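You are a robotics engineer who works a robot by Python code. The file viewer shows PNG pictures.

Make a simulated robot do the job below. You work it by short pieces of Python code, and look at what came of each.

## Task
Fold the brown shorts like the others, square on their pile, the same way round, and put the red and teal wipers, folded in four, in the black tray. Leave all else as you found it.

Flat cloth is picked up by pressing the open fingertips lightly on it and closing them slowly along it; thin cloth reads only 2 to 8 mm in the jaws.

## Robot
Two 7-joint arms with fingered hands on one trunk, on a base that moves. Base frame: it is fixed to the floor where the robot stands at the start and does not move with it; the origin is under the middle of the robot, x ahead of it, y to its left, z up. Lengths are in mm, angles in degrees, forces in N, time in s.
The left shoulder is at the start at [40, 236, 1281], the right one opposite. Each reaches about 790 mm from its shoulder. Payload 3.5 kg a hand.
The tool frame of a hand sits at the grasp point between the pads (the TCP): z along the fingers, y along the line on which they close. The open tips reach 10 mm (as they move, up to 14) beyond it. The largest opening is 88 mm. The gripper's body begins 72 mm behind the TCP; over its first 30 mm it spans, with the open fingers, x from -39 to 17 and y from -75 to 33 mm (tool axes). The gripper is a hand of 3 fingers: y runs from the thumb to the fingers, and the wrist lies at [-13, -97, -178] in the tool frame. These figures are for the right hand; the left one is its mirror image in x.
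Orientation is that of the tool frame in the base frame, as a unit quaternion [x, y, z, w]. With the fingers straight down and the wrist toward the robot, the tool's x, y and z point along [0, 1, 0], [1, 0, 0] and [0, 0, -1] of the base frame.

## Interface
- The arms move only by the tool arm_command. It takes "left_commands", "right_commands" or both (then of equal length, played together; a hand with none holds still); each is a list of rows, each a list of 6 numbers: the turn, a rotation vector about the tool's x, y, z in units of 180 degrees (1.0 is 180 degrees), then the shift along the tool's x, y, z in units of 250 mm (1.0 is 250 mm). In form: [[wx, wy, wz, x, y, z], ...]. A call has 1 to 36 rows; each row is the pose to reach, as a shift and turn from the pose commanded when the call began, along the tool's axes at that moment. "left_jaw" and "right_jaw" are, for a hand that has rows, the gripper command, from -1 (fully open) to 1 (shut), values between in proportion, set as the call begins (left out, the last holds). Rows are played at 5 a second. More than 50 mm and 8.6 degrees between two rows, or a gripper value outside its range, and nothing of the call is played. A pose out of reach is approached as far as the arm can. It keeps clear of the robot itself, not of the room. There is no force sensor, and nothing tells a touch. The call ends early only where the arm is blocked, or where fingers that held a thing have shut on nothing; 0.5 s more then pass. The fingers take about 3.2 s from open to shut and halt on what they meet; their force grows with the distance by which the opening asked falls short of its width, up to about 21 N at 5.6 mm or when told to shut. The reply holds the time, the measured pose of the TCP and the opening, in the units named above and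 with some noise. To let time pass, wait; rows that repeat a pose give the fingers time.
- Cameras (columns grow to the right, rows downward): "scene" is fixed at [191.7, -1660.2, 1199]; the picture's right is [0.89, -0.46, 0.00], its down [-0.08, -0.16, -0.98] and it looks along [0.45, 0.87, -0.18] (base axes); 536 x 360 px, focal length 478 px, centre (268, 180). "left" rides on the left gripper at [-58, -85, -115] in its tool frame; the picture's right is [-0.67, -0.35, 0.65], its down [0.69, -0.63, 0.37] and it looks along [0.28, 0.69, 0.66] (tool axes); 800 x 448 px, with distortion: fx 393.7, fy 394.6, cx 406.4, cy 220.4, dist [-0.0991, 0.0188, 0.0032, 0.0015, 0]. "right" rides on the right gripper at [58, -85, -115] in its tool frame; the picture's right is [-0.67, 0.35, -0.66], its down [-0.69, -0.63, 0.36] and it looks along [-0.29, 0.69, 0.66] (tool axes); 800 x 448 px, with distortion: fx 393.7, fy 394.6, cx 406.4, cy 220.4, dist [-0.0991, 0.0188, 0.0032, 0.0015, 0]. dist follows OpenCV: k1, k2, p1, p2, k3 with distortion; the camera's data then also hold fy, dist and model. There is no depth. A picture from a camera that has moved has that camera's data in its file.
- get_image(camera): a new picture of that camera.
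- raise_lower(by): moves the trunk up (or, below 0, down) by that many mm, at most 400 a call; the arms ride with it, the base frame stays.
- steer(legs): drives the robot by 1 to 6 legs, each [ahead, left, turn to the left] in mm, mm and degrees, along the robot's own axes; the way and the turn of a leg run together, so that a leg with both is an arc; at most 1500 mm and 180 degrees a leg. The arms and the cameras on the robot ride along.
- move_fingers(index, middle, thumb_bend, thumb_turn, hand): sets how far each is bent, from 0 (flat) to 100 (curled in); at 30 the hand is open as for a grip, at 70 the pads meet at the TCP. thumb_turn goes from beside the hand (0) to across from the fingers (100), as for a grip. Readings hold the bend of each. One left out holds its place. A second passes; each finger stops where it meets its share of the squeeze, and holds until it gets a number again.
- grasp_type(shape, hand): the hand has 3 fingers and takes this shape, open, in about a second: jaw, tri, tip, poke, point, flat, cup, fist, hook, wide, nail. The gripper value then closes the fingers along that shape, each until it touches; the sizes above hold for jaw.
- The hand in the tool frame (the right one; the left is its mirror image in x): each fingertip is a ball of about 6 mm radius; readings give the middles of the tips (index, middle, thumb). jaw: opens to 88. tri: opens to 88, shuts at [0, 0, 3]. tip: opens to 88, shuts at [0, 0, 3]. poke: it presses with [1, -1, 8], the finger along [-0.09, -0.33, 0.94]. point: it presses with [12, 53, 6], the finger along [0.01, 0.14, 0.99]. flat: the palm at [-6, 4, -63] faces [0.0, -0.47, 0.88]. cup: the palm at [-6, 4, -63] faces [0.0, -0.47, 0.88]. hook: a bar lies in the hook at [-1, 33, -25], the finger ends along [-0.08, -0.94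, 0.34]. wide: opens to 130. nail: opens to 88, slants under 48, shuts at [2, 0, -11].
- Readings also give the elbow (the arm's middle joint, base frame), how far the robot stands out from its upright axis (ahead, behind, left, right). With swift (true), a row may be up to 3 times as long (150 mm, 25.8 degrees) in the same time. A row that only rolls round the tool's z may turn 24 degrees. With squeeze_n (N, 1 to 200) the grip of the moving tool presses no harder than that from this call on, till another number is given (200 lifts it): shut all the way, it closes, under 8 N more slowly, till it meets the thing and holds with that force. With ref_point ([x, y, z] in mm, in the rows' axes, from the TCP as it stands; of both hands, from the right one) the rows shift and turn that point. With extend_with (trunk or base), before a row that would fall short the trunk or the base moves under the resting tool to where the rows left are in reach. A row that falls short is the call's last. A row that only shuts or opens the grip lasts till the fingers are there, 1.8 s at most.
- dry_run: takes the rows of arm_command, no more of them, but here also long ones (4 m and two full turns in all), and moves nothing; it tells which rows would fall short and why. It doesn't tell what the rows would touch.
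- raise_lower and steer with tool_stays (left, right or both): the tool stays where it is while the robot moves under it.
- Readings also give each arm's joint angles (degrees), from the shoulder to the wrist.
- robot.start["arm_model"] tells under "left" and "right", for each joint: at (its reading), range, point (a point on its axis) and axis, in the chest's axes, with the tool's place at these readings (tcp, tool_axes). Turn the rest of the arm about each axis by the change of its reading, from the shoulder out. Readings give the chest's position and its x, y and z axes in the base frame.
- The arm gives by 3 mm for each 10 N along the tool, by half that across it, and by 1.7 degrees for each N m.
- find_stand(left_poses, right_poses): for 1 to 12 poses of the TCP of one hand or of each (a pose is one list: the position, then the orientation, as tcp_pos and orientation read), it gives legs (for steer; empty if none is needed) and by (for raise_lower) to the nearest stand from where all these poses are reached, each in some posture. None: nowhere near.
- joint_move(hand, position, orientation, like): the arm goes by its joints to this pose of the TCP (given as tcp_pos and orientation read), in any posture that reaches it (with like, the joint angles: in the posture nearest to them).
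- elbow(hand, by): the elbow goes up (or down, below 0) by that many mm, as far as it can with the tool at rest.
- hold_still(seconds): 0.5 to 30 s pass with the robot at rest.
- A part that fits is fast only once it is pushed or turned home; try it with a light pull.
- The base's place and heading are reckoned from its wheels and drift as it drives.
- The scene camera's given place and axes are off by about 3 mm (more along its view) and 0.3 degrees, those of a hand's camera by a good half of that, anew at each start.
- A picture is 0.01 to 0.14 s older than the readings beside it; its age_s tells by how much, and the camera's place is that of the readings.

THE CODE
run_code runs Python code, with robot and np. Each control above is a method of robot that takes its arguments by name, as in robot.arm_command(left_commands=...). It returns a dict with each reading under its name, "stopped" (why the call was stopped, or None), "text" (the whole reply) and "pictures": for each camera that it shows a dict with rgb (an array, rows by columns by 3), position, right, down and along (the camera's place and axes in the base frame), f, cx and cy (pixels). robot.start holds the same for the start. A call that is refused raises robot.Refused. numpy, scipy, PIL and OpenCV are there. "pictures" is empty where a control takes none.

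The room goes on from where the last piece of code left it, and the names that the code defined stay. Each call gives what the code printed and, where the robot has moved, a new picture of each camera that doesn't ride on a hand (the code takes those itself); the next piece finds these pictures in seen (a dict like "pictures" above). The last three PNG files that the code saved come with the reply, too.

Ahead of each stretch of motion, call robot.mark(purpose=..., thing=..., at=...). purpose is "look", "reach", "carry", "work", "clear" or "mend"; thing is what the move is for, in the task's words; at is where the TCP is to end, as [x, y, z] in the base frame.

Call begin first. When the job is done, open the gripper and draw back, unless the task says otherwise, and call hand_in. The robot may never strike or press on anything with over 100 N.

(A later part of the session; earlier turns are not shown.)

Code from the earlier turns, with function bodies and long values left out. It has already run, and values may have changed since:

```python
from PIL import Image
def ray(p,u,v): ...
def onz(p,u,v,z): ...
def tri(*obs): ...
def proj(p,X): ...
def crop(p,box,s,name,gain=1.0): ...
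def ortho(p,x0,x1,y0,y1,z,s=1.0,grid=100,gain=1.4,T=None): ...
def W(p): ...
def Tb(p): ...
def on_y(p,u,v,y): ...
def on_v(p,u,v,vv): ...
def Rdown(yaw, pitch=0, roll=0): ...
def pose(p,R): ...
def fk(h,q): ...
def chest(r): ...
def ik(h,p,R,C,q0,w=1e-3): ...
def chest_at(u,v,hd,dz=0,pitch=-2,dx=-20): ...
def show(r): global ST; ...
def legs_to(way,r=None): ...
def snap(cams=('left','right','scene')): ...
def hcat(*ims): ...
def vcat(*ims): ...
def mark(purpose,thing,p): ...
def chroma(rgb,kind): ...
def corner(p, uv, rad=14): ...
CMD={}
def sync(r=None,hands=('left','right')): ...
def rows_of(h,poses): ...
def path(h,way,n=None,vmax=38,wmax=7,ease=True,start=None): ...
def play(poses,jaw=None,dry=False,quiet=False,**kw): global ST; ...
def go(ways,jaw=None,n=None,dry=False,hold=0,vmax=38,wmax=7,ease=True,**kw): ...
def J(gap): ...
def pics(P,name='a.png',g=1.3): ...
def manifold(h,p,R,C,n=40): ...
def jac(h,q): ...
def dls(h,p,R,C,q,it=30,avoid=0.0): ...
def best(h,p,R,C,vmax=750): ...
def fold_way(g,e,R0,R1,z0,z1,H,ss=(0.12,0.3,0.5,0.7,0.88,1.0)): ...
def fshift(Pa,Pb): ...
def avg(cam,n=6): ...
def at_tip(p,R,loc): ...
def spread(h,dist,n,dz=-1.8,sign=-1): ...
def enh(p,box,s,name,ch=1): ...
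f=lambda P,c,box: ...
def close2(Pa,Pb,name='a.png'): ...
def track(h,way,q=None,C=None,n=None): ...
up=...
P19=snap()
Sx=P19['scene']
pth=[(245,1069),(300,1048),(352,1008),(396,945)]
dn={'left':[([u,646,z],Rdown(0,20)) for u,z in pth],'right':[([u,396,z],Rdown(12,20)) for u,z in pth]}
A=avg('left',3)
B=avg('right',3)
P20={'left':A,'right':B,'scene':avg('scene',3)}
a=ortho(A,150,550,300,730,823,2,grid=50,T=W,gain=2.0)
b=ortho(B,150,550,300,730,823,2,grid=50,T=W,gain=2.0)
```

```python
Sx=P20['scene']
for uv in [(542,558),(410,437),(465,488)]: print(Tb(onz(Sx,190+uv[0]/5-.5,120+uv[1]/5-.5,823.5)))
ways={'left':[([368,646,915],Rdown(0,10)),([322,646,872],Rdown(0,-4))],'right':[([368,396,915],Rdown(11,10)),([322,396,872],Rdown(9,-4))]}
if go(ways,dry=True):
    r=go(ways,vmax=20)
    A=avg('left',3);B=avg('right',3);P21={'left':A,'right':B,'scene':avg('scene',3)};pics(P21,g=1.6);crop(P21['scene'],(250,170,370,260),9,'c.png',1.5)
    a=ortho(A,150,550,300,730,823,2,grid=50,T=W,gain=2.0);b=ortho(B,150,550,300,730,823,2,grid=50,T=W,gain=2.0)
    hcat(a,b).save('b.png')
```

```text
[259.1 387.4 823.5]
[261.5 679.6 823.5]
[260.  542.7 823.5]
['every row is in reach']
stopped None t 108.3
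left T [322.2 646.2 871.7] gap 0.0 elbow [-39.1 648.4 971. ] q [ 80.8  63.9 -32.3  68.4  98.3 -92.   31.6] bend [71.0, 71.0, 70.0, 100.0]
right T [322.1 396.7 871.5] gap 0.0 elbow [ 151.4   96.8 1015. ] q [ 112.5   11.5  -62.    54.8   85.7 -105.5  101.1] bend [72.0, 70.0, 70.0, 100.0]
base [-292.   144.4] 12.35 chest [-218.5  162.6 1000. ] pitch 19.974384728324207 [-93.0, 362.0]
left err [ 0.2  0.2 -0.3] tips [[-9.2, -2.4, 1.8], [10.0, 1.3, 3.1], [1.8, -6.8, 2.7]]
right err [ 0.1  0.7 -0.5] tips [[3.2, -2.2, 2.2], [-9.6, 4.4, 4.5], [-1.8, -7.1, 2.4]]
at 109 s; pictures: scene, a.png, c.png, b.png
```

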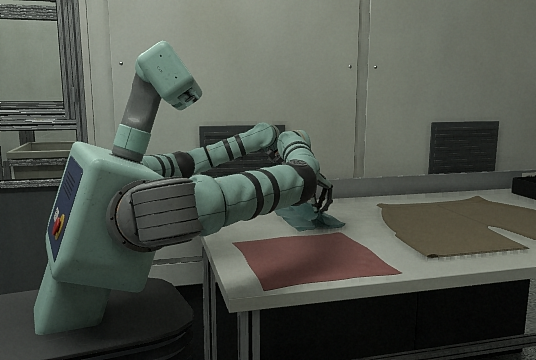

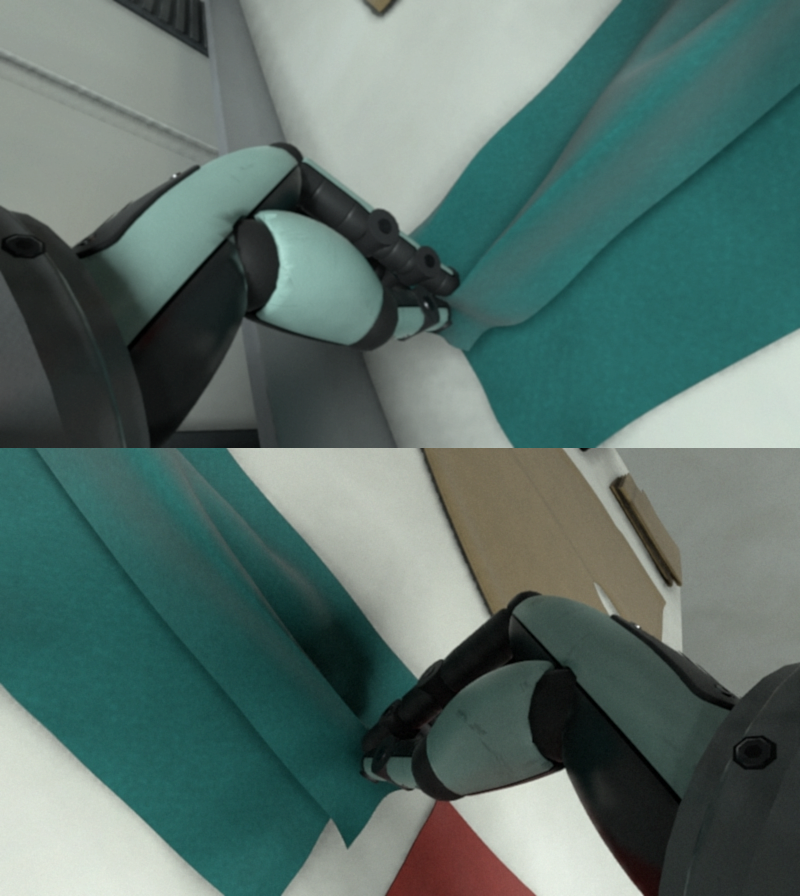

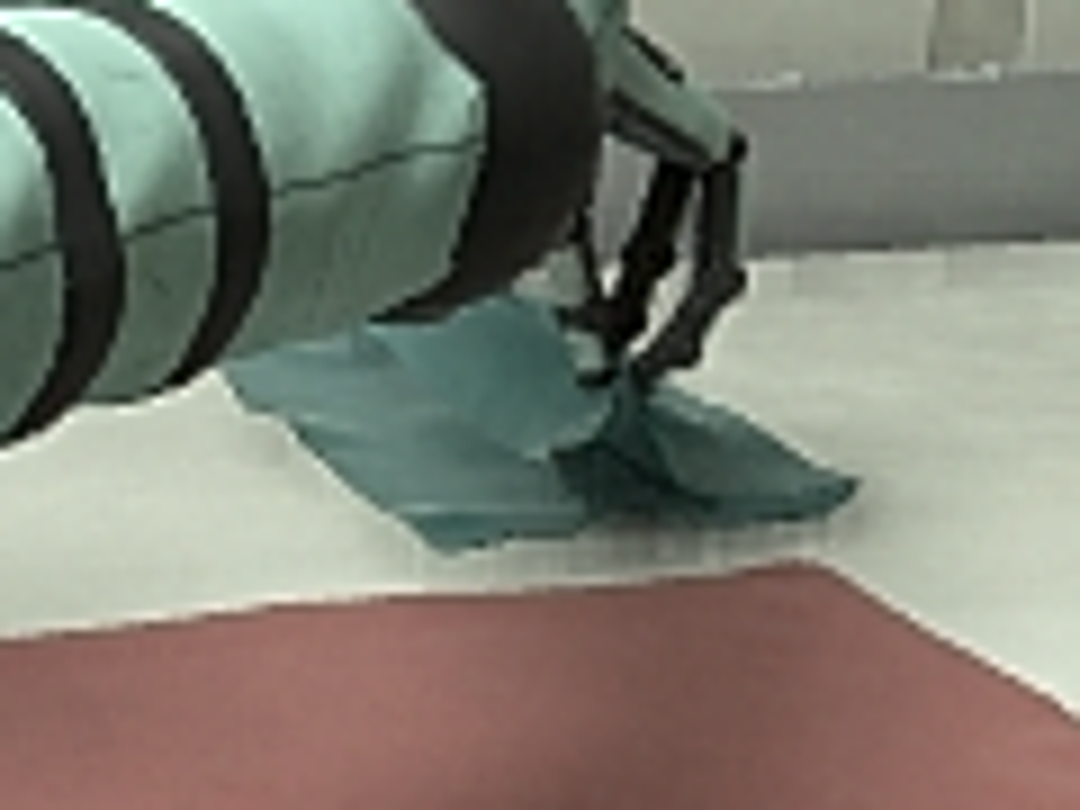

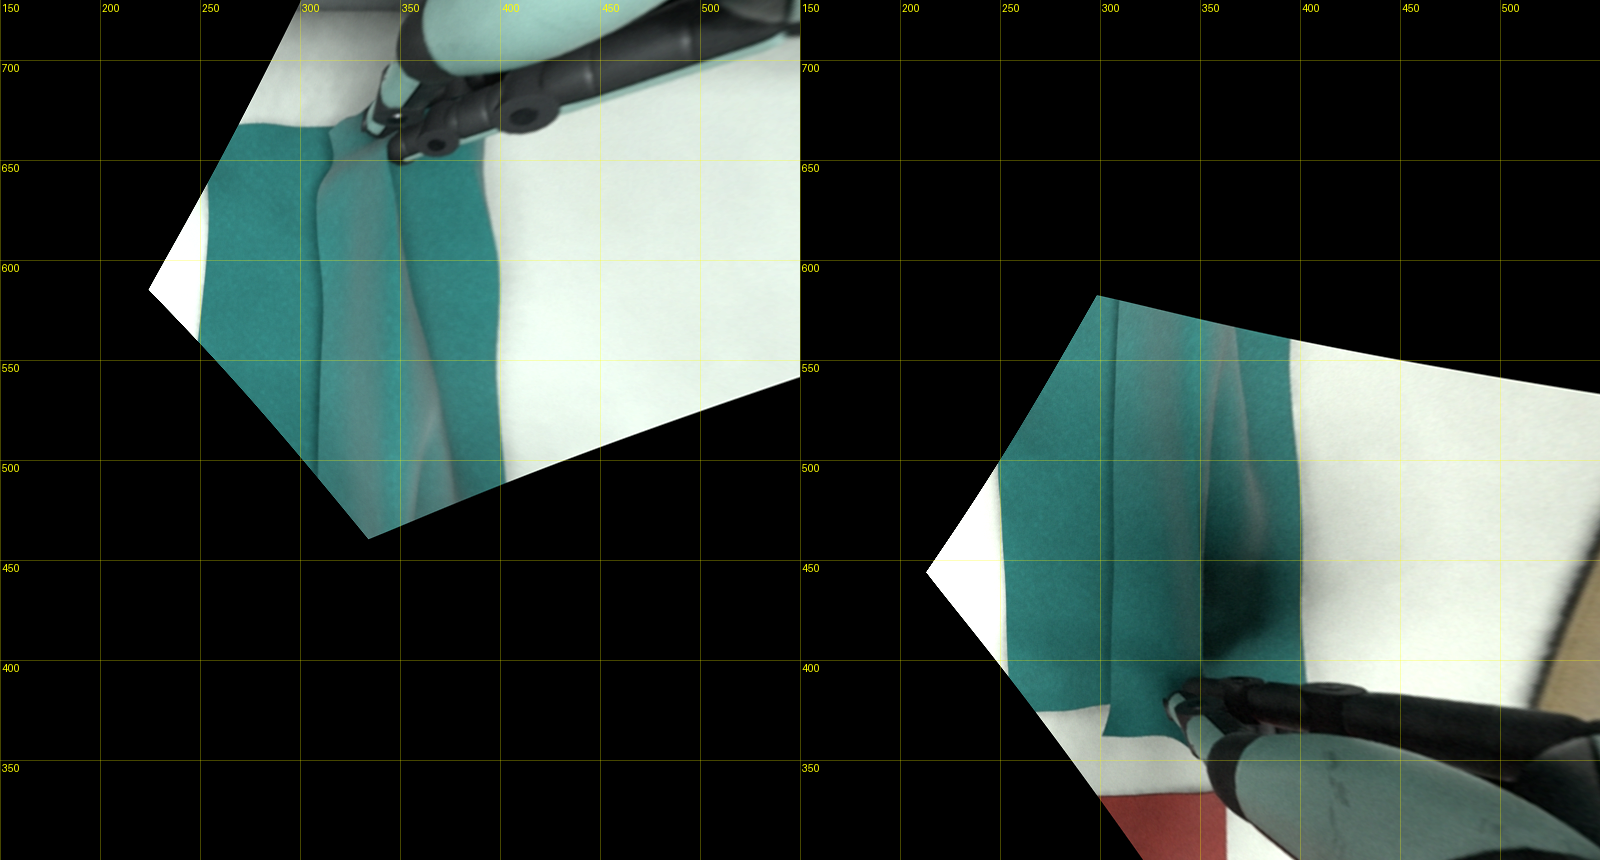

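```python
RL=Rdown(0);RR=Rdown(8)
ways={'left':[([306,646,856],Rdown(0,-4)),([309,646,843],Rdown(0,-2)),([316,646,830.8],RL)],'right':[([306,396,856],Rdown(8,-4)),([309,396,843],Rdown(8,-2)),([316,396,830.6],RR)]}
r=go(ways,vmax=14)
Pa=snap(('left','right'));pics(Pa,'c.png',1.7)
```

```text
stopped None t 110.2
left T [314.4 645.5 833.9] gap 0.0 elbow [-64.3 660.1 945. ] q [ 71.5  65.4 -29.8  75.3  92.8 -81.4  29.6] bend [71.0, 71.0, 70.0, 100.0]
right T [314.9 396.3 833.1] gap 0.0 elbow [155.3  88.5 990. ] q [ 108.    12.   -65.7   61.1   78.8 -102.9  106.9] bend [72.0, 70.0, 70.0, 100.0]
base [-292.   144.4] 12.45 chest [-220.9  161.5 1000.6] pitch 19.791601444362815 [-93.0, 362.0]
left err [-1.6 -0.5  3.1] tips [[-9.2, -2.4, 1.8], [10.0, 1.3, 3.1], [1.8, -6.8, 2.7]]
right err [-1.1  0.3  2.5] tips [[2.9, -3.3, 1.7], [-9.6, 4.4, 4.5], [-1.8, -7.1, 2.4]]
at 110 s; pictures: scene, c.png
```

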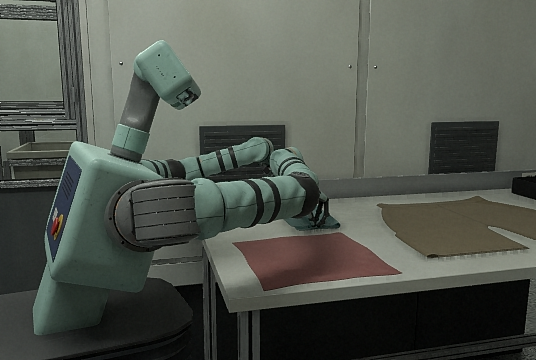

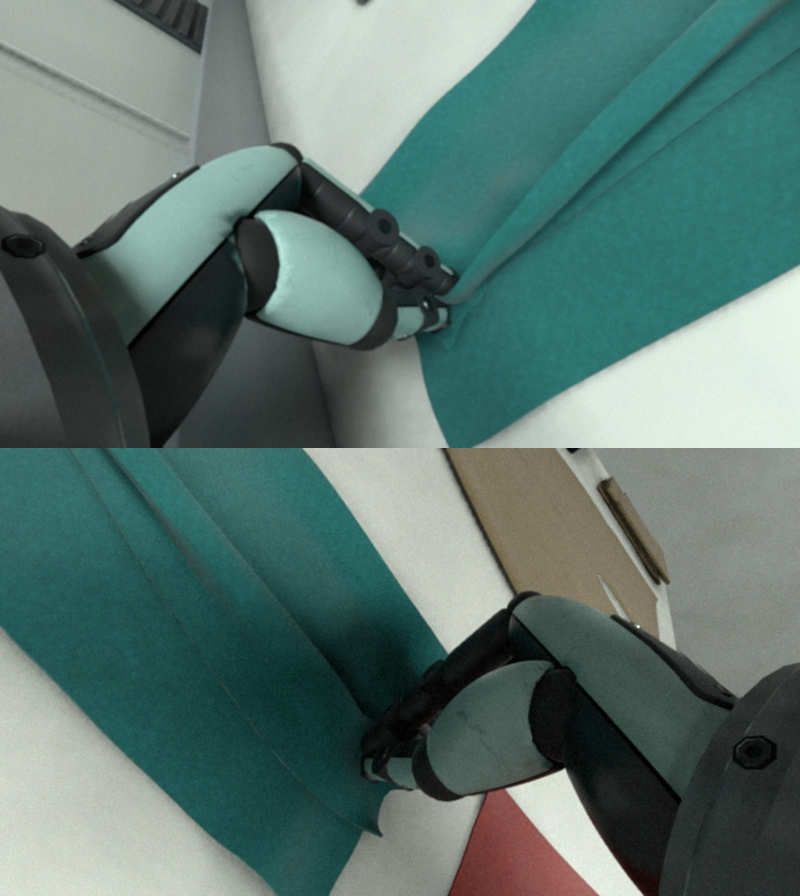

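```python
def spread2(h,dist,n,dz=0.,sign=-1,hold=1):
    p0,R0=CMD[h];y=R0[:,1].copy();y[2]=0;y/=np.linalg.norm(y)
    return [(p0+sign*y*dist*min(1,(k+1)/n)+np.array([0,0,dz]),R0) for k in range(n+hold)]
mark('clear','teal wiper',[292,396,831])
r=play({h:spread2(h,24,7,0.3) for h in('left','right')},jaw={'left':J(38),'right':J(38)})
A=avg('left',3);B=avg('right',3);pics({'left':A,'right':B},g=1.7)
a=ortho(A,150,550,300,730,823,2,grid=50,T=W,gain=2.0);b=ortho(B,150,550,300,730,823,2,grid=50,T=W,gain=2.0)
hcat(a,b).save('b.png')
```

```text
stopped None t 112.2
left T [291.4 645.6 832.1] gap 35.9 elbow [-88.7 673.  947. ] q [ 67.   69.8 -28.3  82.3  94.1 -80.5  32.2] bend [52.0, 53.0, 55.0, 100.0]
right T [292.3 393.1 832.2] gap 27.3 elbow [159.2  80.1 988. ] q [ 107.3   13.6  -66.1   68.5   81.  -107.9  113.6] bend [60.0, 54.0, 60.0, 100.0]
base [-292.   144.4] 12.35 chest [-219.7  162.  1000.2] pitch 19.88905961518003 [-93.0, 362.0]
left err [-0.6 -0.4  1. ] tips [[-4.8, 25.9, 3.7], [10.5, 24.1, 3.7], [0.1, -24.6, 1.4]]
right err [0.1 0.5 1.3] tips [[3.5, 18.5, 3.1], [-8.7, 24.7, 2.9], [0.0, -14.9, 1.9]]
at 112 s; pictures: scene, a.png, b.png
```

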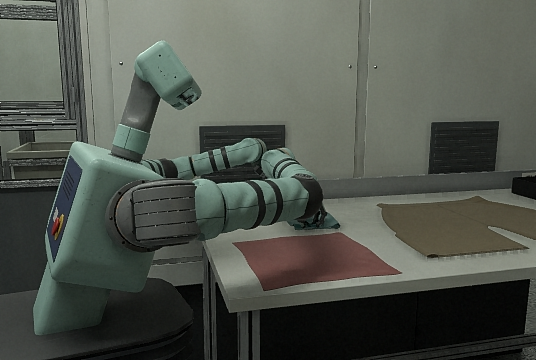

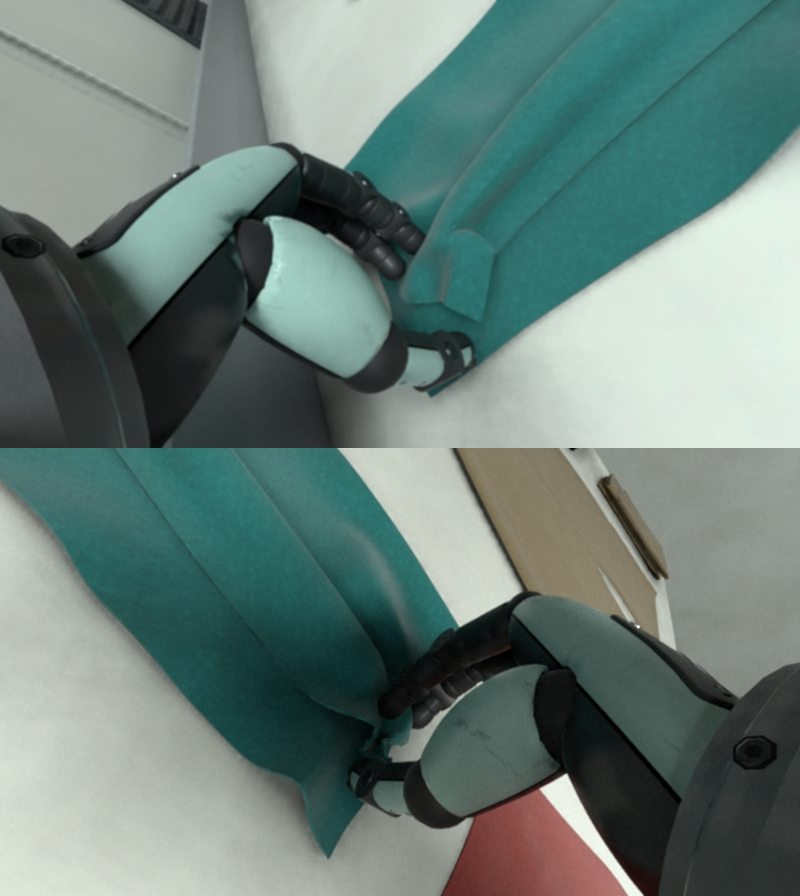

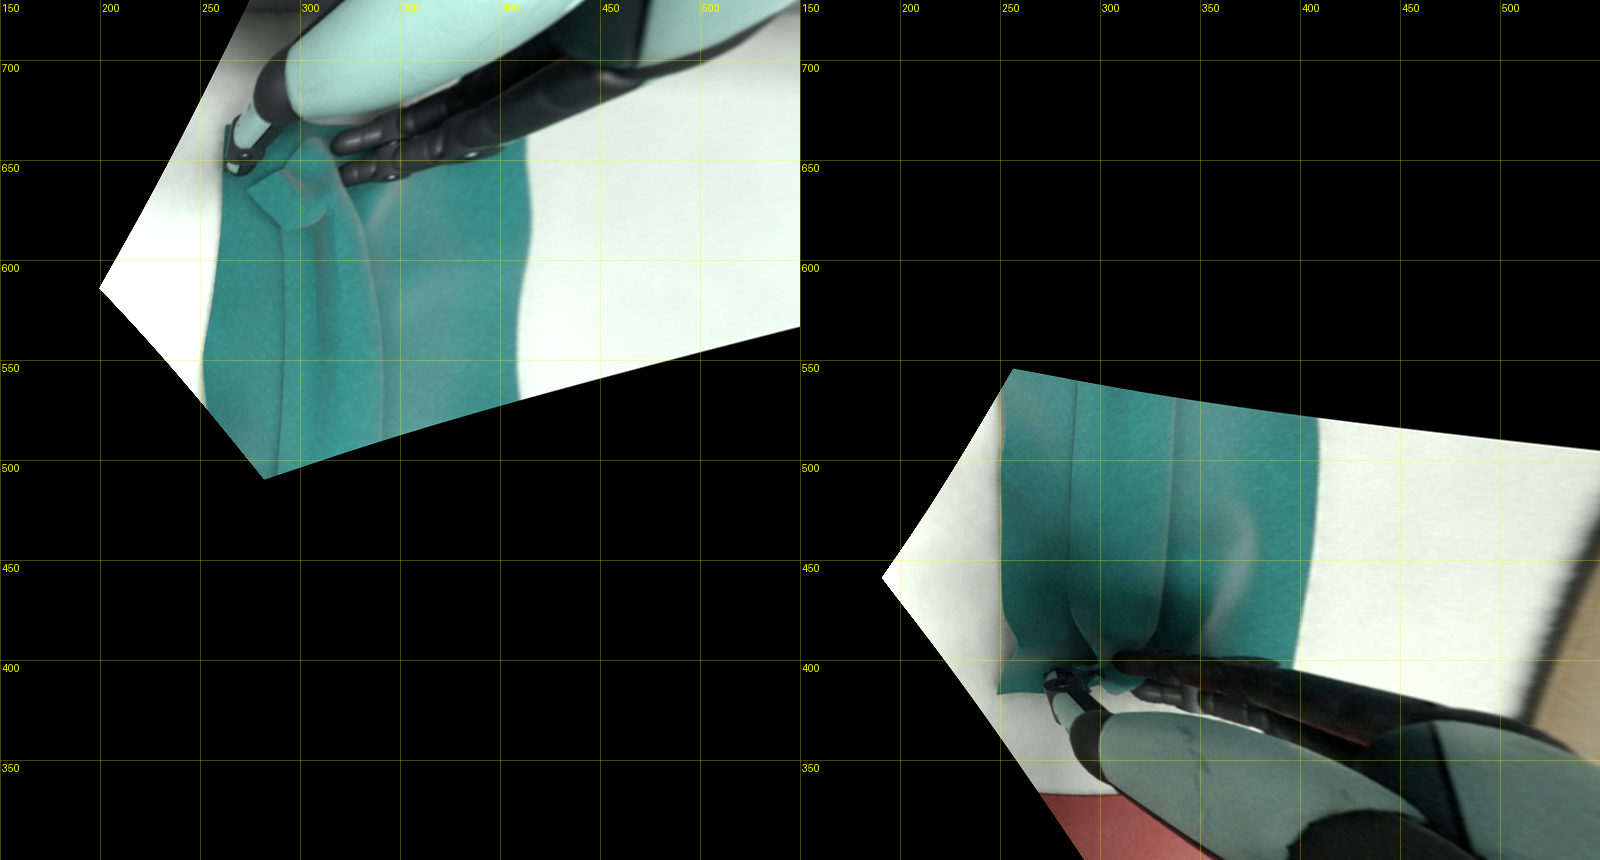

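```python
B=avg('right',10);A=avg('left',6);Sx=avg('scene',8)
crop(B,(280,200,480,420),5,'a.png',3.4);crop(A,(360,160,580,410),4,'b.png',2.2);crop(Sx,(270,190,360,245),12,'c.png',1.8)
```

```text
at 112 s; pictures: a.png, b.png, c.png
```

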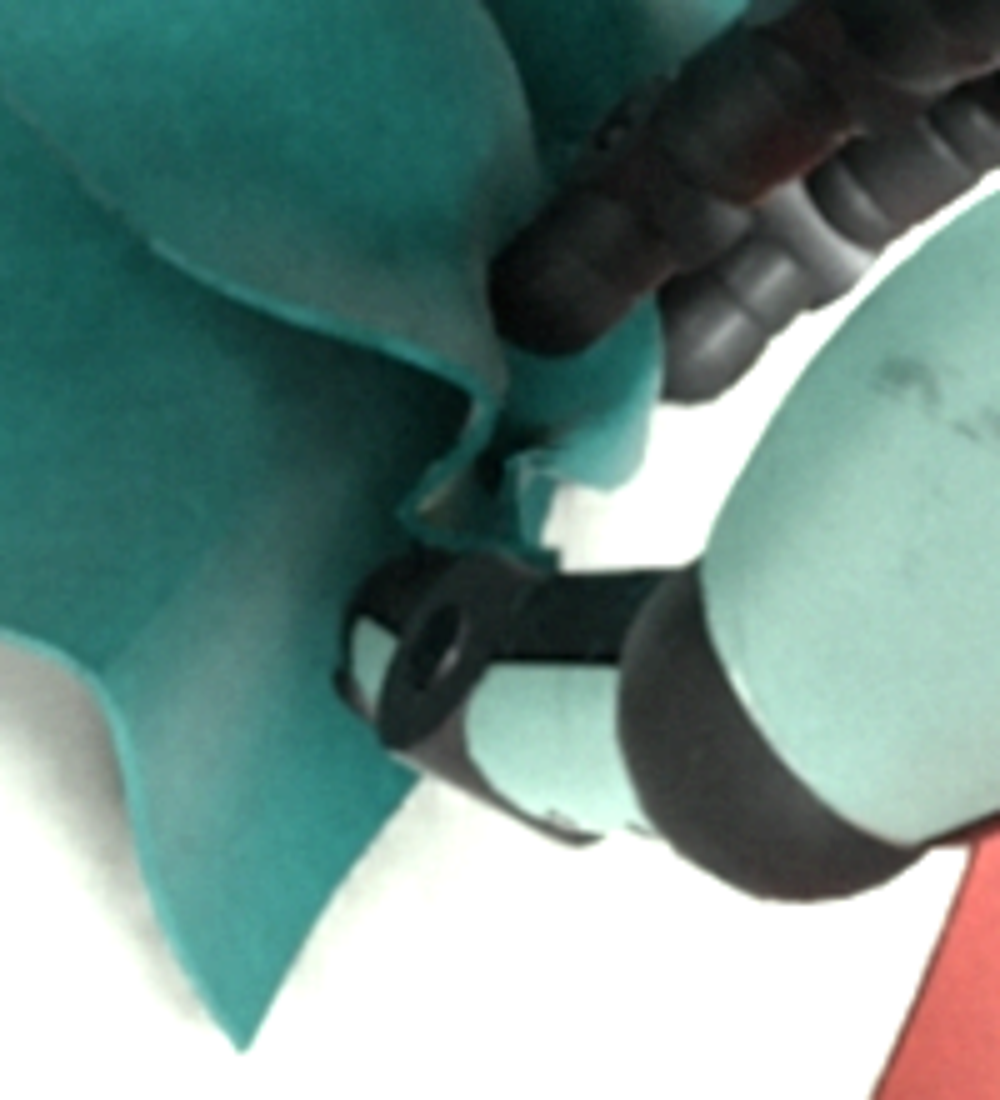

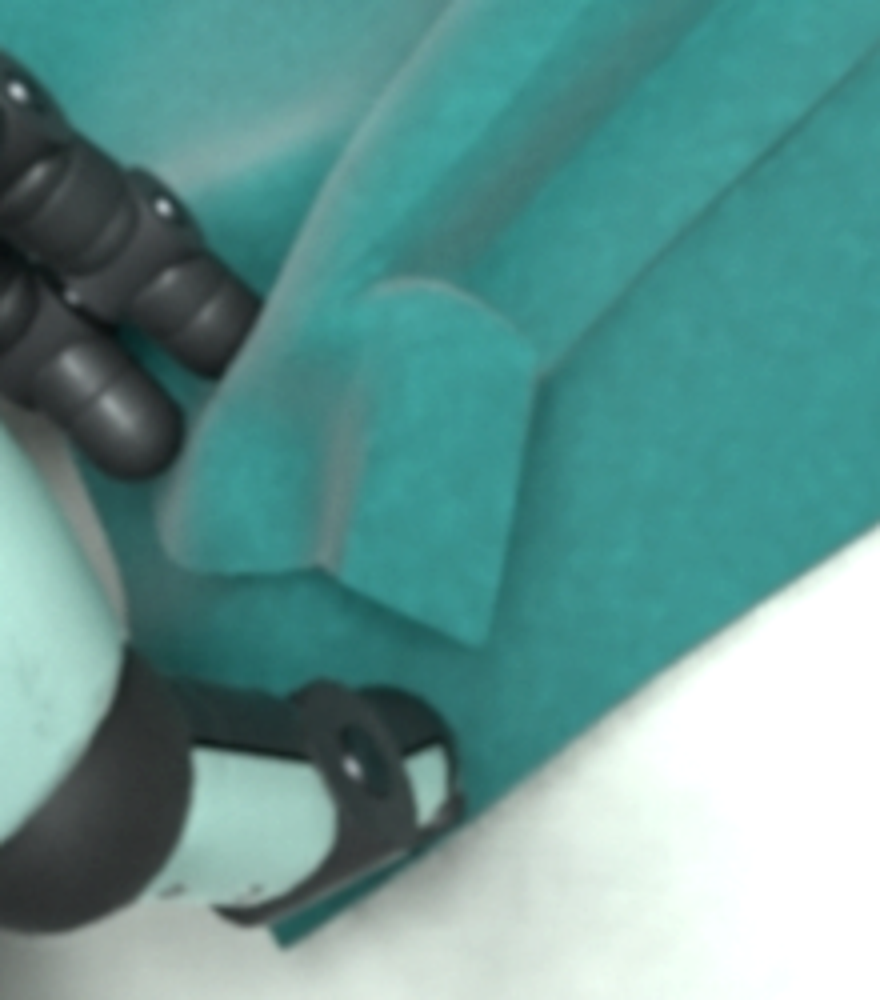

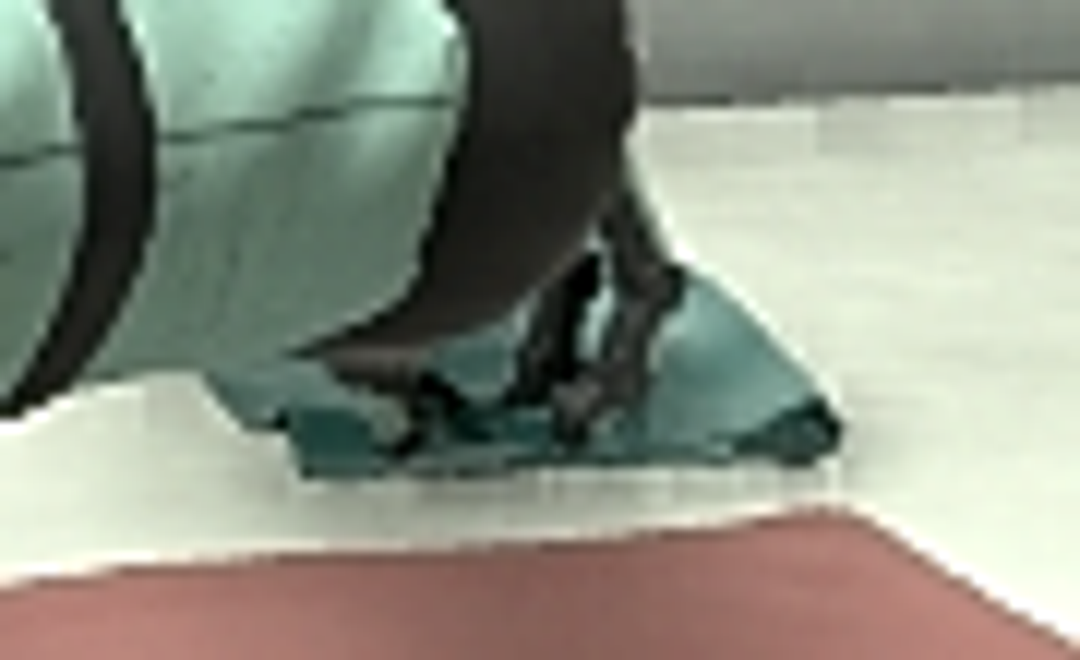

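```python
fl=[2,30,3.2];fr=[-2.2,30,3.3]
RL=Rdown(0,-7);RR=Rdown(8,-7)
ways={'left':[at_tip([319,645,831.5],Rdown(0,-4),fl),at_tip([305,645,830.6],RL,fl),at_tip([275,645,830.6],RL,fl),at_tip([246,645,830.8],RL,fl)],
      'right':[at_tip([317,398,831.5],Rdown(8,-4),fr),at_tip([303,398,830.6],RR,fr),at_tip([272,398,830.6],RR,fr),at_tip([240,398,830.8],RR,fr)]}
mark('work','teal wiper',ways['right'][-1][0])
if go(ways,vmax=11,dry=True):
    r=go(ways,vmax=11,jaw={'left':J(48),'right':J(48)})
    A=avg('left',3);B=avg('right',3);pics({'left':A,'right':B},g=1.7)
    a=ortho(A,150,550,300,730,823,2,grid=50,T=W,gain=2.0);b=ortho(B,150,550,300,730,823,2,grid=50,T=W,gain=2.0)
    hcat(a,b).save('b.png');crop(avg('scene',5),(260,190,360,245),11,'c.png',1.8)
```

```text
['every row is in reach']
stopped None t 115.3
left T [217.2 642.8 837.5] gap 48.6 elbow [-141.1  696.   977. ] q [ 60.2  81.7 -27.1  95.7 104.2 -85.4  40.1] bend [48.0, 48.0, 48.0, 100.0]
right T [210.9 396.6 837.5] gap 47.8 elbow [156.9  85.8 998. ] q [ 109.3   13.1  -66.7   79.    96.2 -119.4  129.4] bend [48.0, 48.0, 50.0, 100.0]
base [-292.   144.4] 12.35 chest [-219.1  162.7 1000.1] pitch 19.93781117983769 [-93.0, 362.0]
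left err [ 0.6 -0.2 -0.1] tips [[-4.8, 29.8, 4.5], [8.6, 29.8, 3.3], [0.9, -29.9, 1.7]]
right err [ 0.3  0.5 -0.2] tips [[5.6, 30.1, 2.9], [-8.7, 29.7, 3.4], [-0.1, -30.4, 2.4]]
at 115 s; pictures: scene, a.png, b.png, c.png
```

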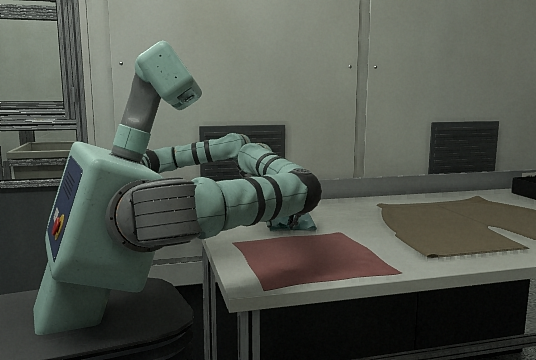

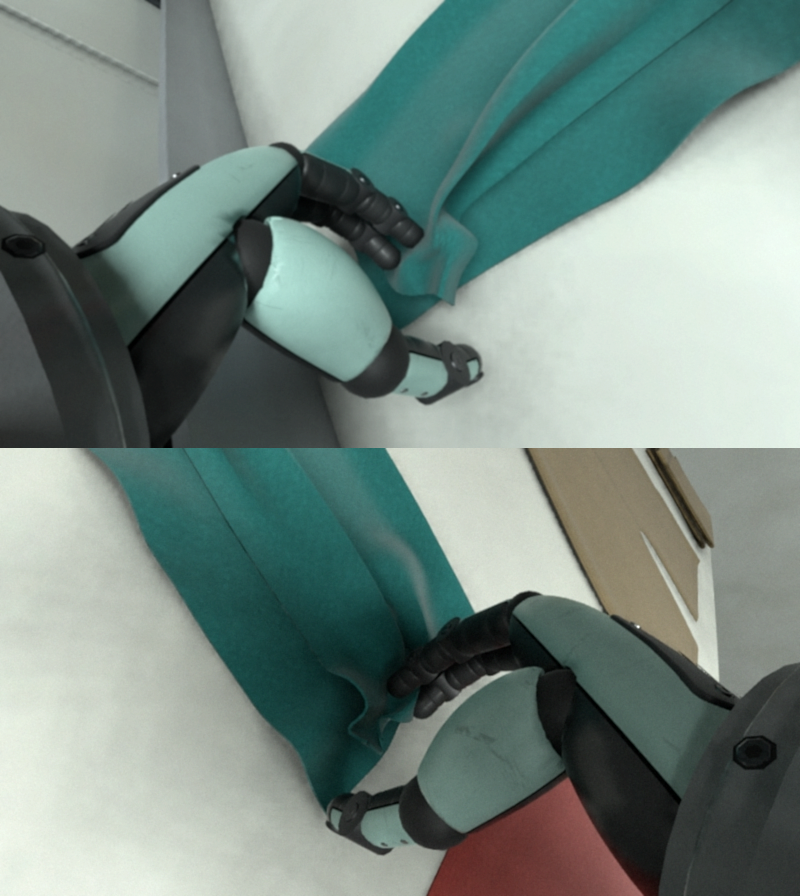

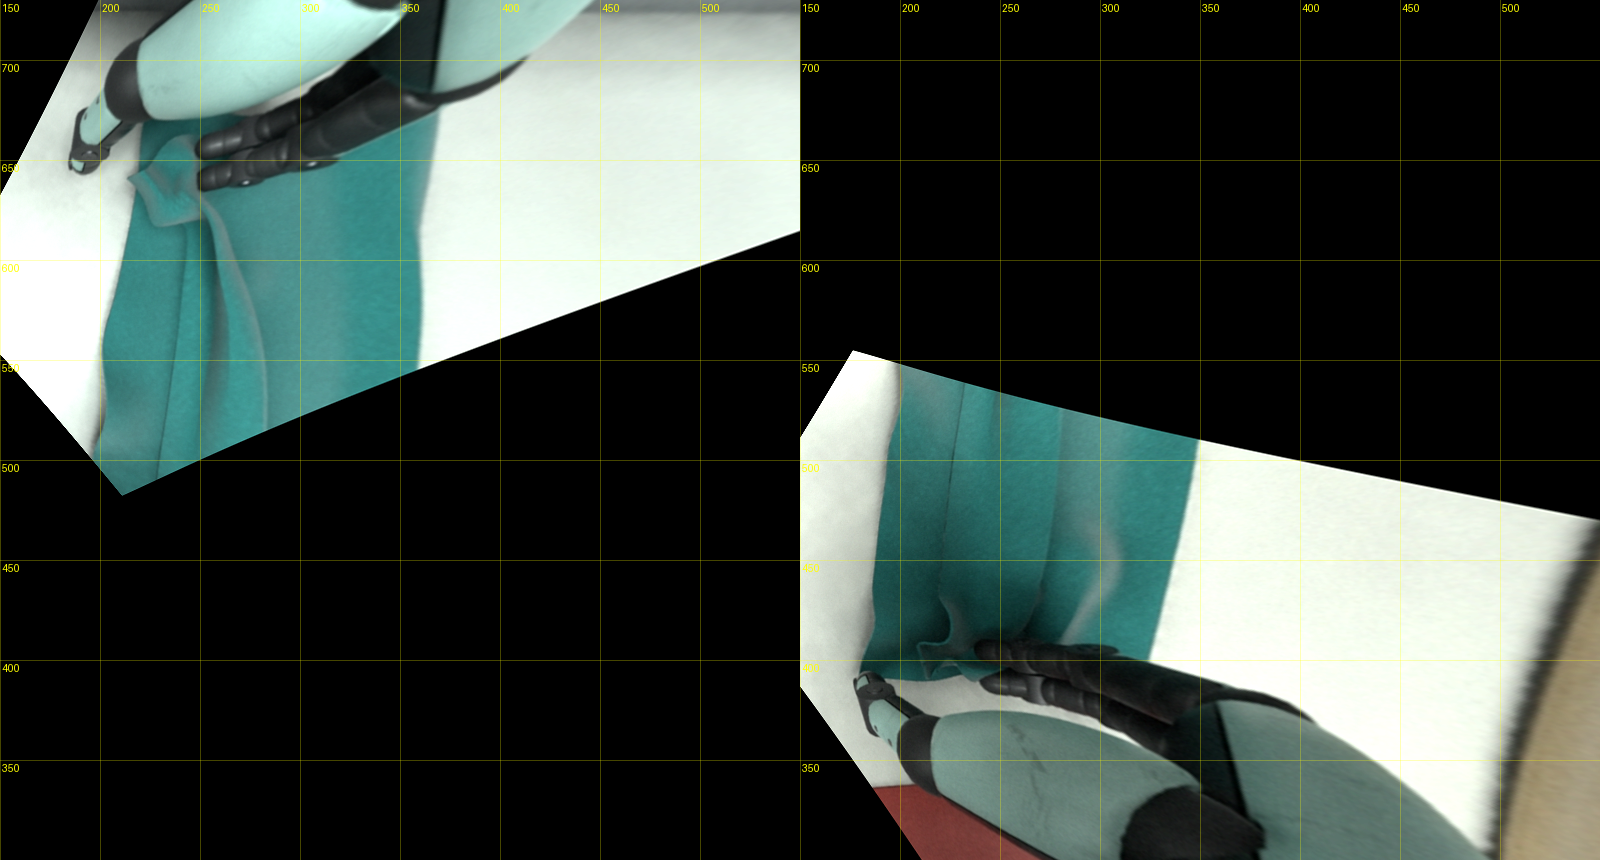

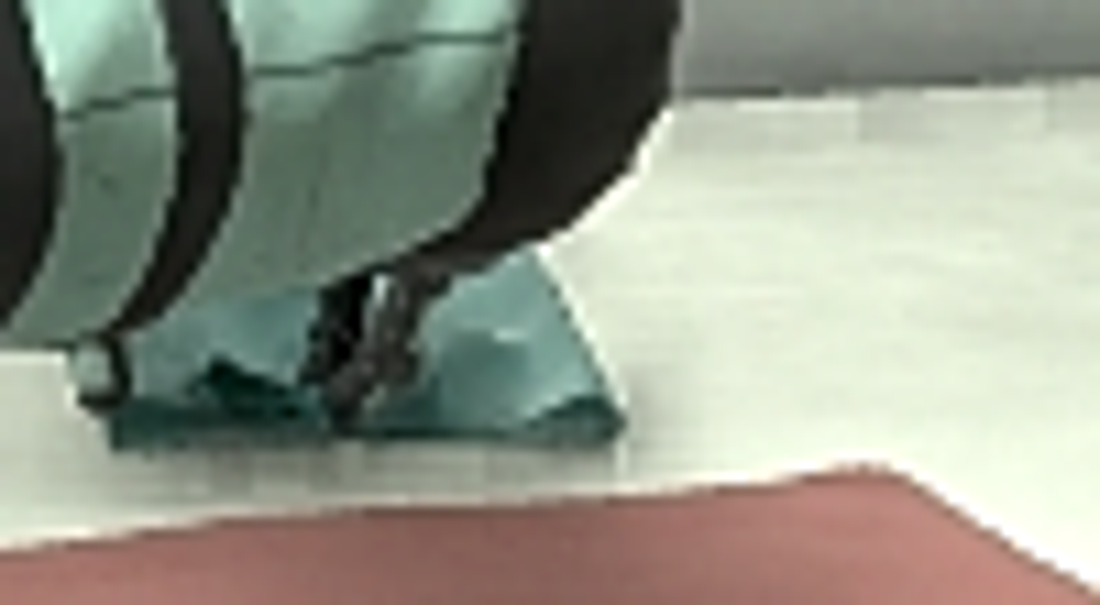

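```python
RL=Rdown(0);RR=Rdown(32)
pL=np.array([334,628,830.6]);pR=np.array([310,445,830.6]);qL_=np.array([26,622,830.6]);qR_=np.array([26,439,830.6])
ways={'left':[([222,642,866],Rdown(0,-6)),(pL+[-16,0,36],RL),(pL+[0,0,14],RL),(pL,RL)],'right':[([216,398,866],Rdown(10,-6)),(pR+[-16,-6,36],Rdown(28)),(pR+[0,0,14],RR),(pR,RR)]}
ok=go({'left':ways['left']+[(qL_,RL)],'right':ways['right']+[(qR_,RR)]},dry=True)
if ok:
    mark('mend','teal wiper',qR_)
    r=go(ways,vmax=22,jaw={'left':J(14),'right':J(14)})
    P=snap();pics(P,g=1.6)
```

```text
['every row is in reach']
stopped None t 117.9
left T [333.5 627.6 831.2] gap 13.8 elbow [-46.3 648.8 944. ] q [ 74.6  62.1 -31.9  73.   90.4 -81.6  31.3] bend [63.0, 63.0, 63.0, 100.0]
right T [309.9 445.3 833.5] gap 9.2 elbow [142.4 109.1 982. ] q [107.2   6.8 -59.5  52.   73.6 -85.6  73. ] bend [69.0, 67.0, 65.0, 100.0]
base [-292.   144.4] 12.35 chest [-219.9  162.  1000.4] pitch 19.870781648909812 [-93.0, 362.0]
left err [-0.5 -0.4  0.6] tips [[-5.2, 13.4, 4.1], [8.3, 12.9, 3.1], [-0.2, -13.1, 2.1]]
right err [-0.1  0.3  2.9] tips [[5.6, 7.8, 3.2], [-9.0, 10.0, 2.8], [0.3, -11.5, 1.8]]
at 118 s; pictures: scene, a.png
```

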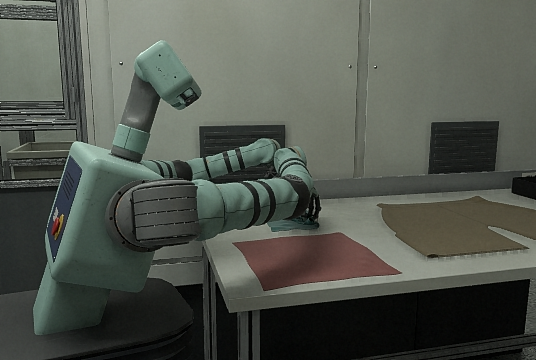

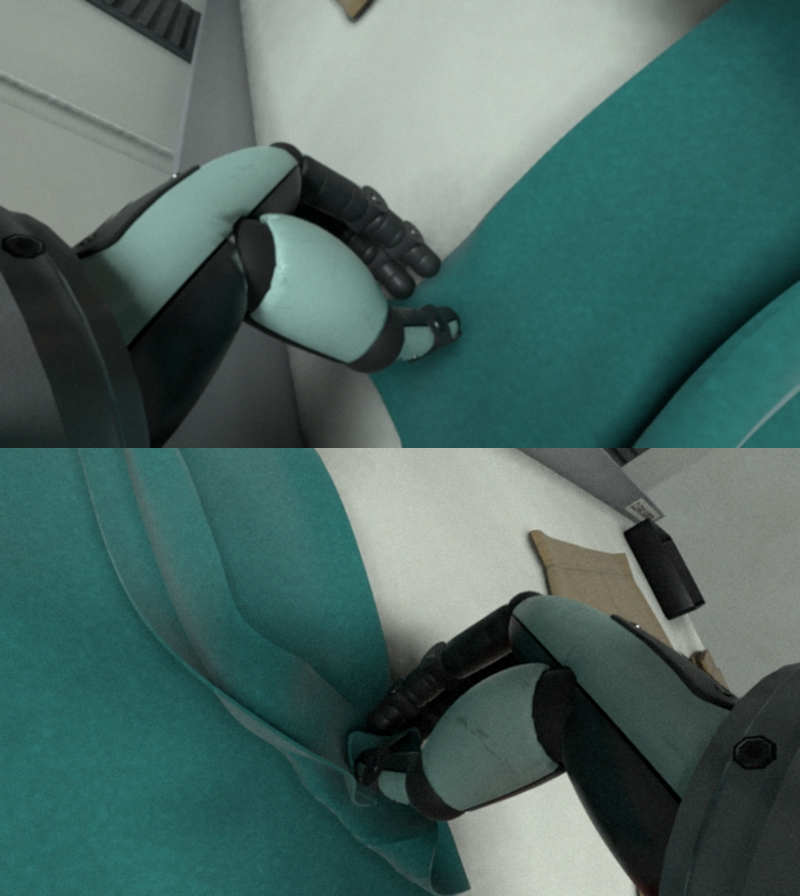

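```python
A=avg('left',4);B=avg('right',8);Sx=avg('scene',8)
a=ortho(A,120,520,300,730,823,2,grid=50,T=W,gain=2.0);b=ortho(B,120,520,300,730,823,2,grid=50,T=W,gain=2.0)
hcat(a,b).save('b.png');crop(B,(200,170,500,448),4,'a.png',3.0);crop(Sx,(255,190,345,245),12,'c.png',1.8)
```

```text
at 118 s; pictures: b.png, a.png, c.png
```

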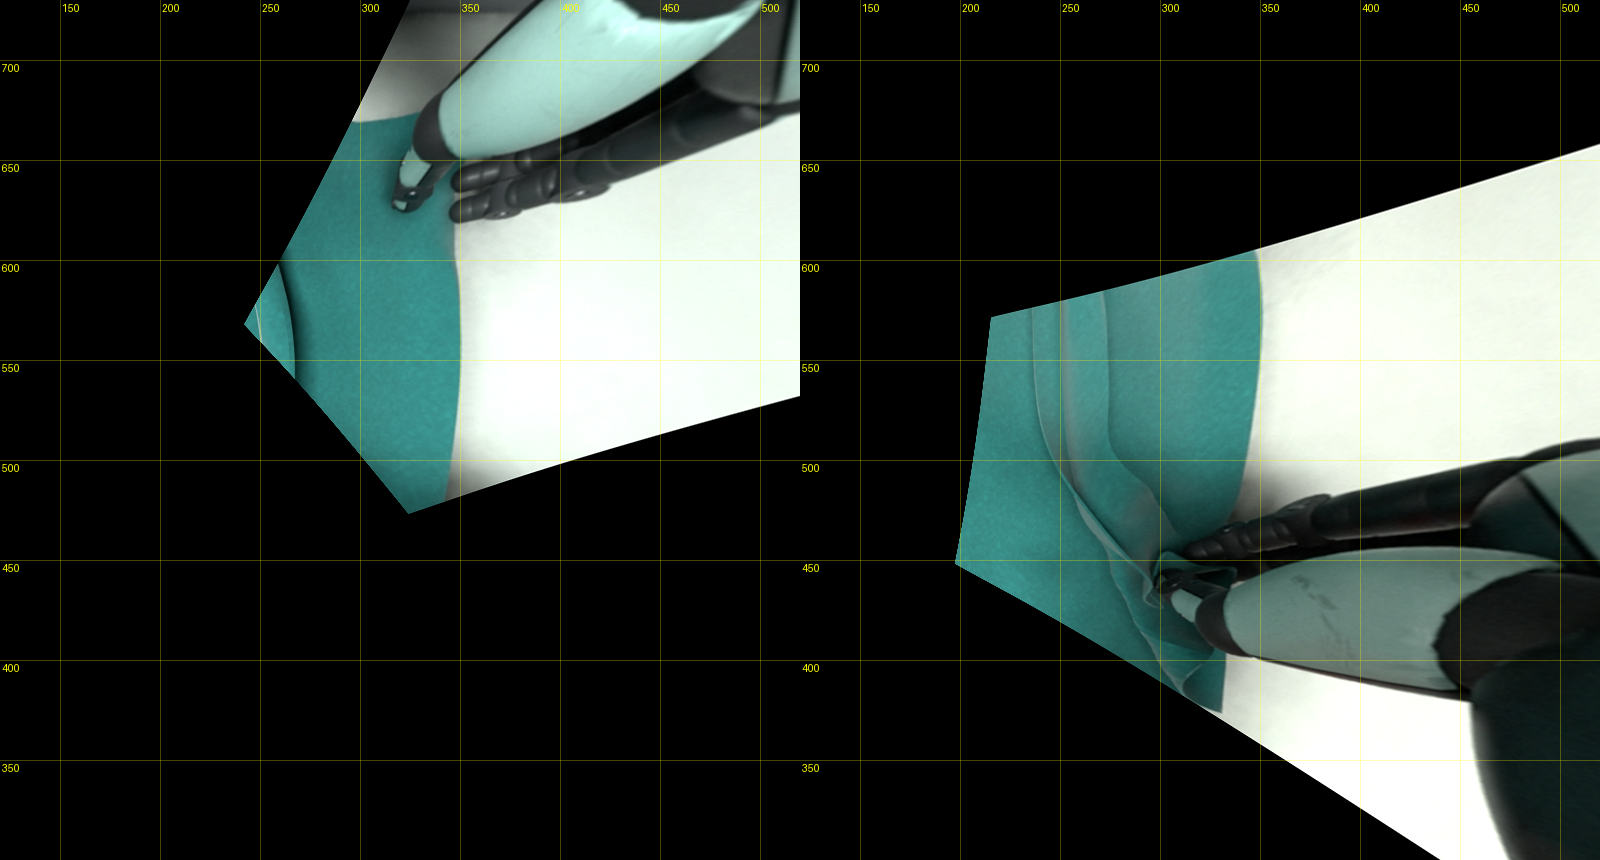

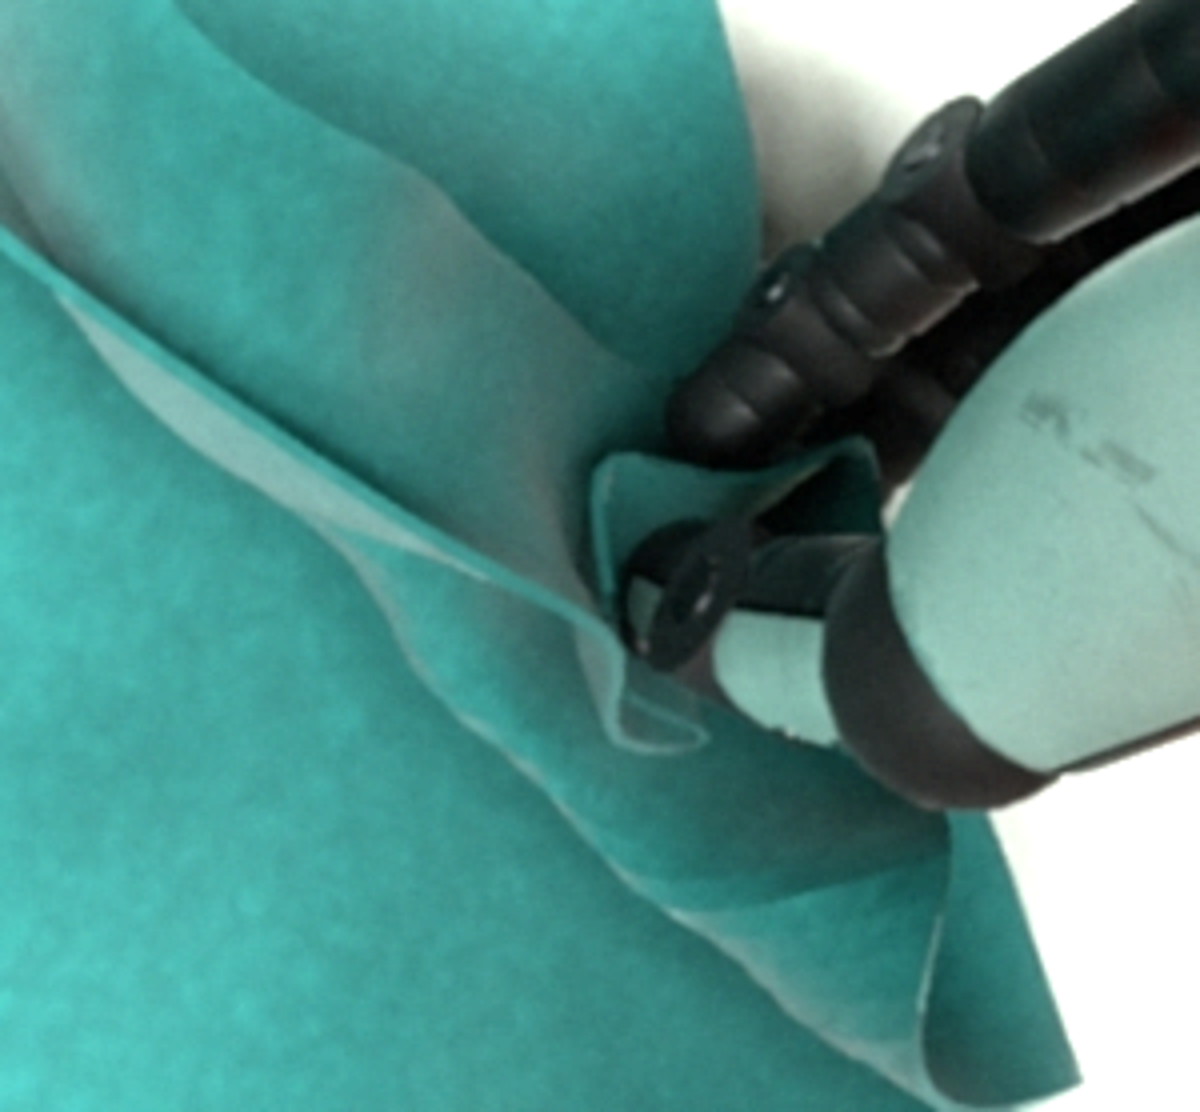

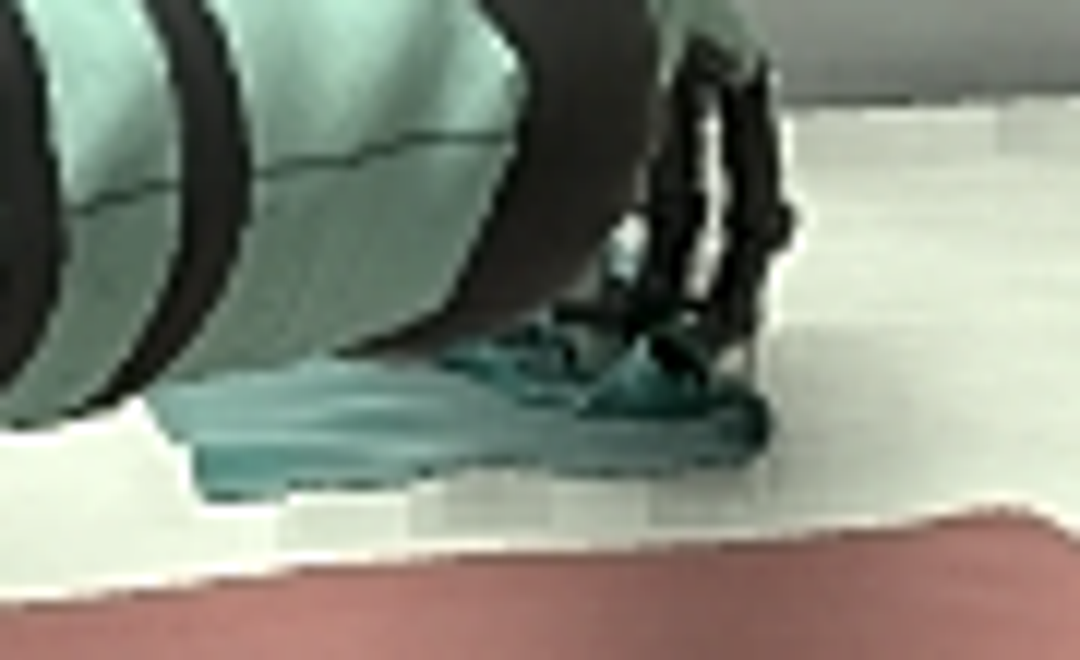

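```python
mark('mend','teal wiper',[178,396,850])
ways={'left':[(pL+[0,0,-0.8],RL)],'right':[([300,438,866],Rdown(28)),([240,410,868],Rdown(16)),([178,396,850],Rdown(8))]}
r=go(ways,vmax=22,jaw={'right':J(30)})
Pa=snap(('right',))
r=robot.move_fingers(hand='right',index=30,middle=62);show(r);print(r['right_fingertips'])
B=avg('right',4)
vcat(Image.fromarray(np.clip(Pa['right']['rgb']*2.,0,255).astype(np.uint8)),Image.fromarray(np.clip(B['rgb']*2.,0,255).astype(np.uint8))).save('a.png')
crop(B,(260,170,480,390),5,'b.png',3.0)
```

```text
stopped None t 120.9
left T [334.1 628.1 831. ] gap 13.5 elbow [-45.1 648.  945. ] q [ 74.7  61.9 -32.   72.5  90.5 -81.7  31. ] bend [63.0, 64.0, 64.0, 100.0]
right T [177.9 395.4 850.2] gap 30.2 elbow [ 154.9   90.4 1009. ] q [ 111.6   12.8  -69.4   88.2   97.2 -126.4  142.5] bend [56.0, 56.0, 57.0, 100.0]
base [-292.   144.4] 12.35 chest [-220.   161.9 1000.8] pitch 19.840323053045864 [-93.0, 362.0]
left err [0.1 0.1 1.2] tips [[-5.2, 13.4, 4.1], [8.3, 12.9, 3.1], [-0.2, -13.1, 2.1]]
right err [-0.1 -0.6  0.2] tips [[5.1, 21.2, 3.5], [-9.0, 20.7, 2.8], [-0.5, -21.6, 2.1]]
stopped None t 121.9
left T [334.3 628.  830.9] gap 14.3 elbow [-45.1 648.  944. ] q [ 74.7  61.9 -32.   72.5  90.5 -81.7  31.1] bend [64.0, 64.0, 63.0, 100.0]
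right T [178.  395.5 850.2] gap 41.6 elbow [ 154.9   90.4 1009. ] q [ 111.6   12.8  -69.3   88.1   97.3 -126.3  142.4] bend [44.0, 62.0, 56.0, 100.0]
base [-292.   144.4] 12.35 chest [-219.8  162.  1000.7] pitch 19.852505789778508 [-93.0, 362.0]
[[5.4, 35.4, 3.7], [-9.2, 14.9, 2.9], [-0.5, -21.6, 2.1]]
at 122 s; pictures: scene, a.png, b.png
```

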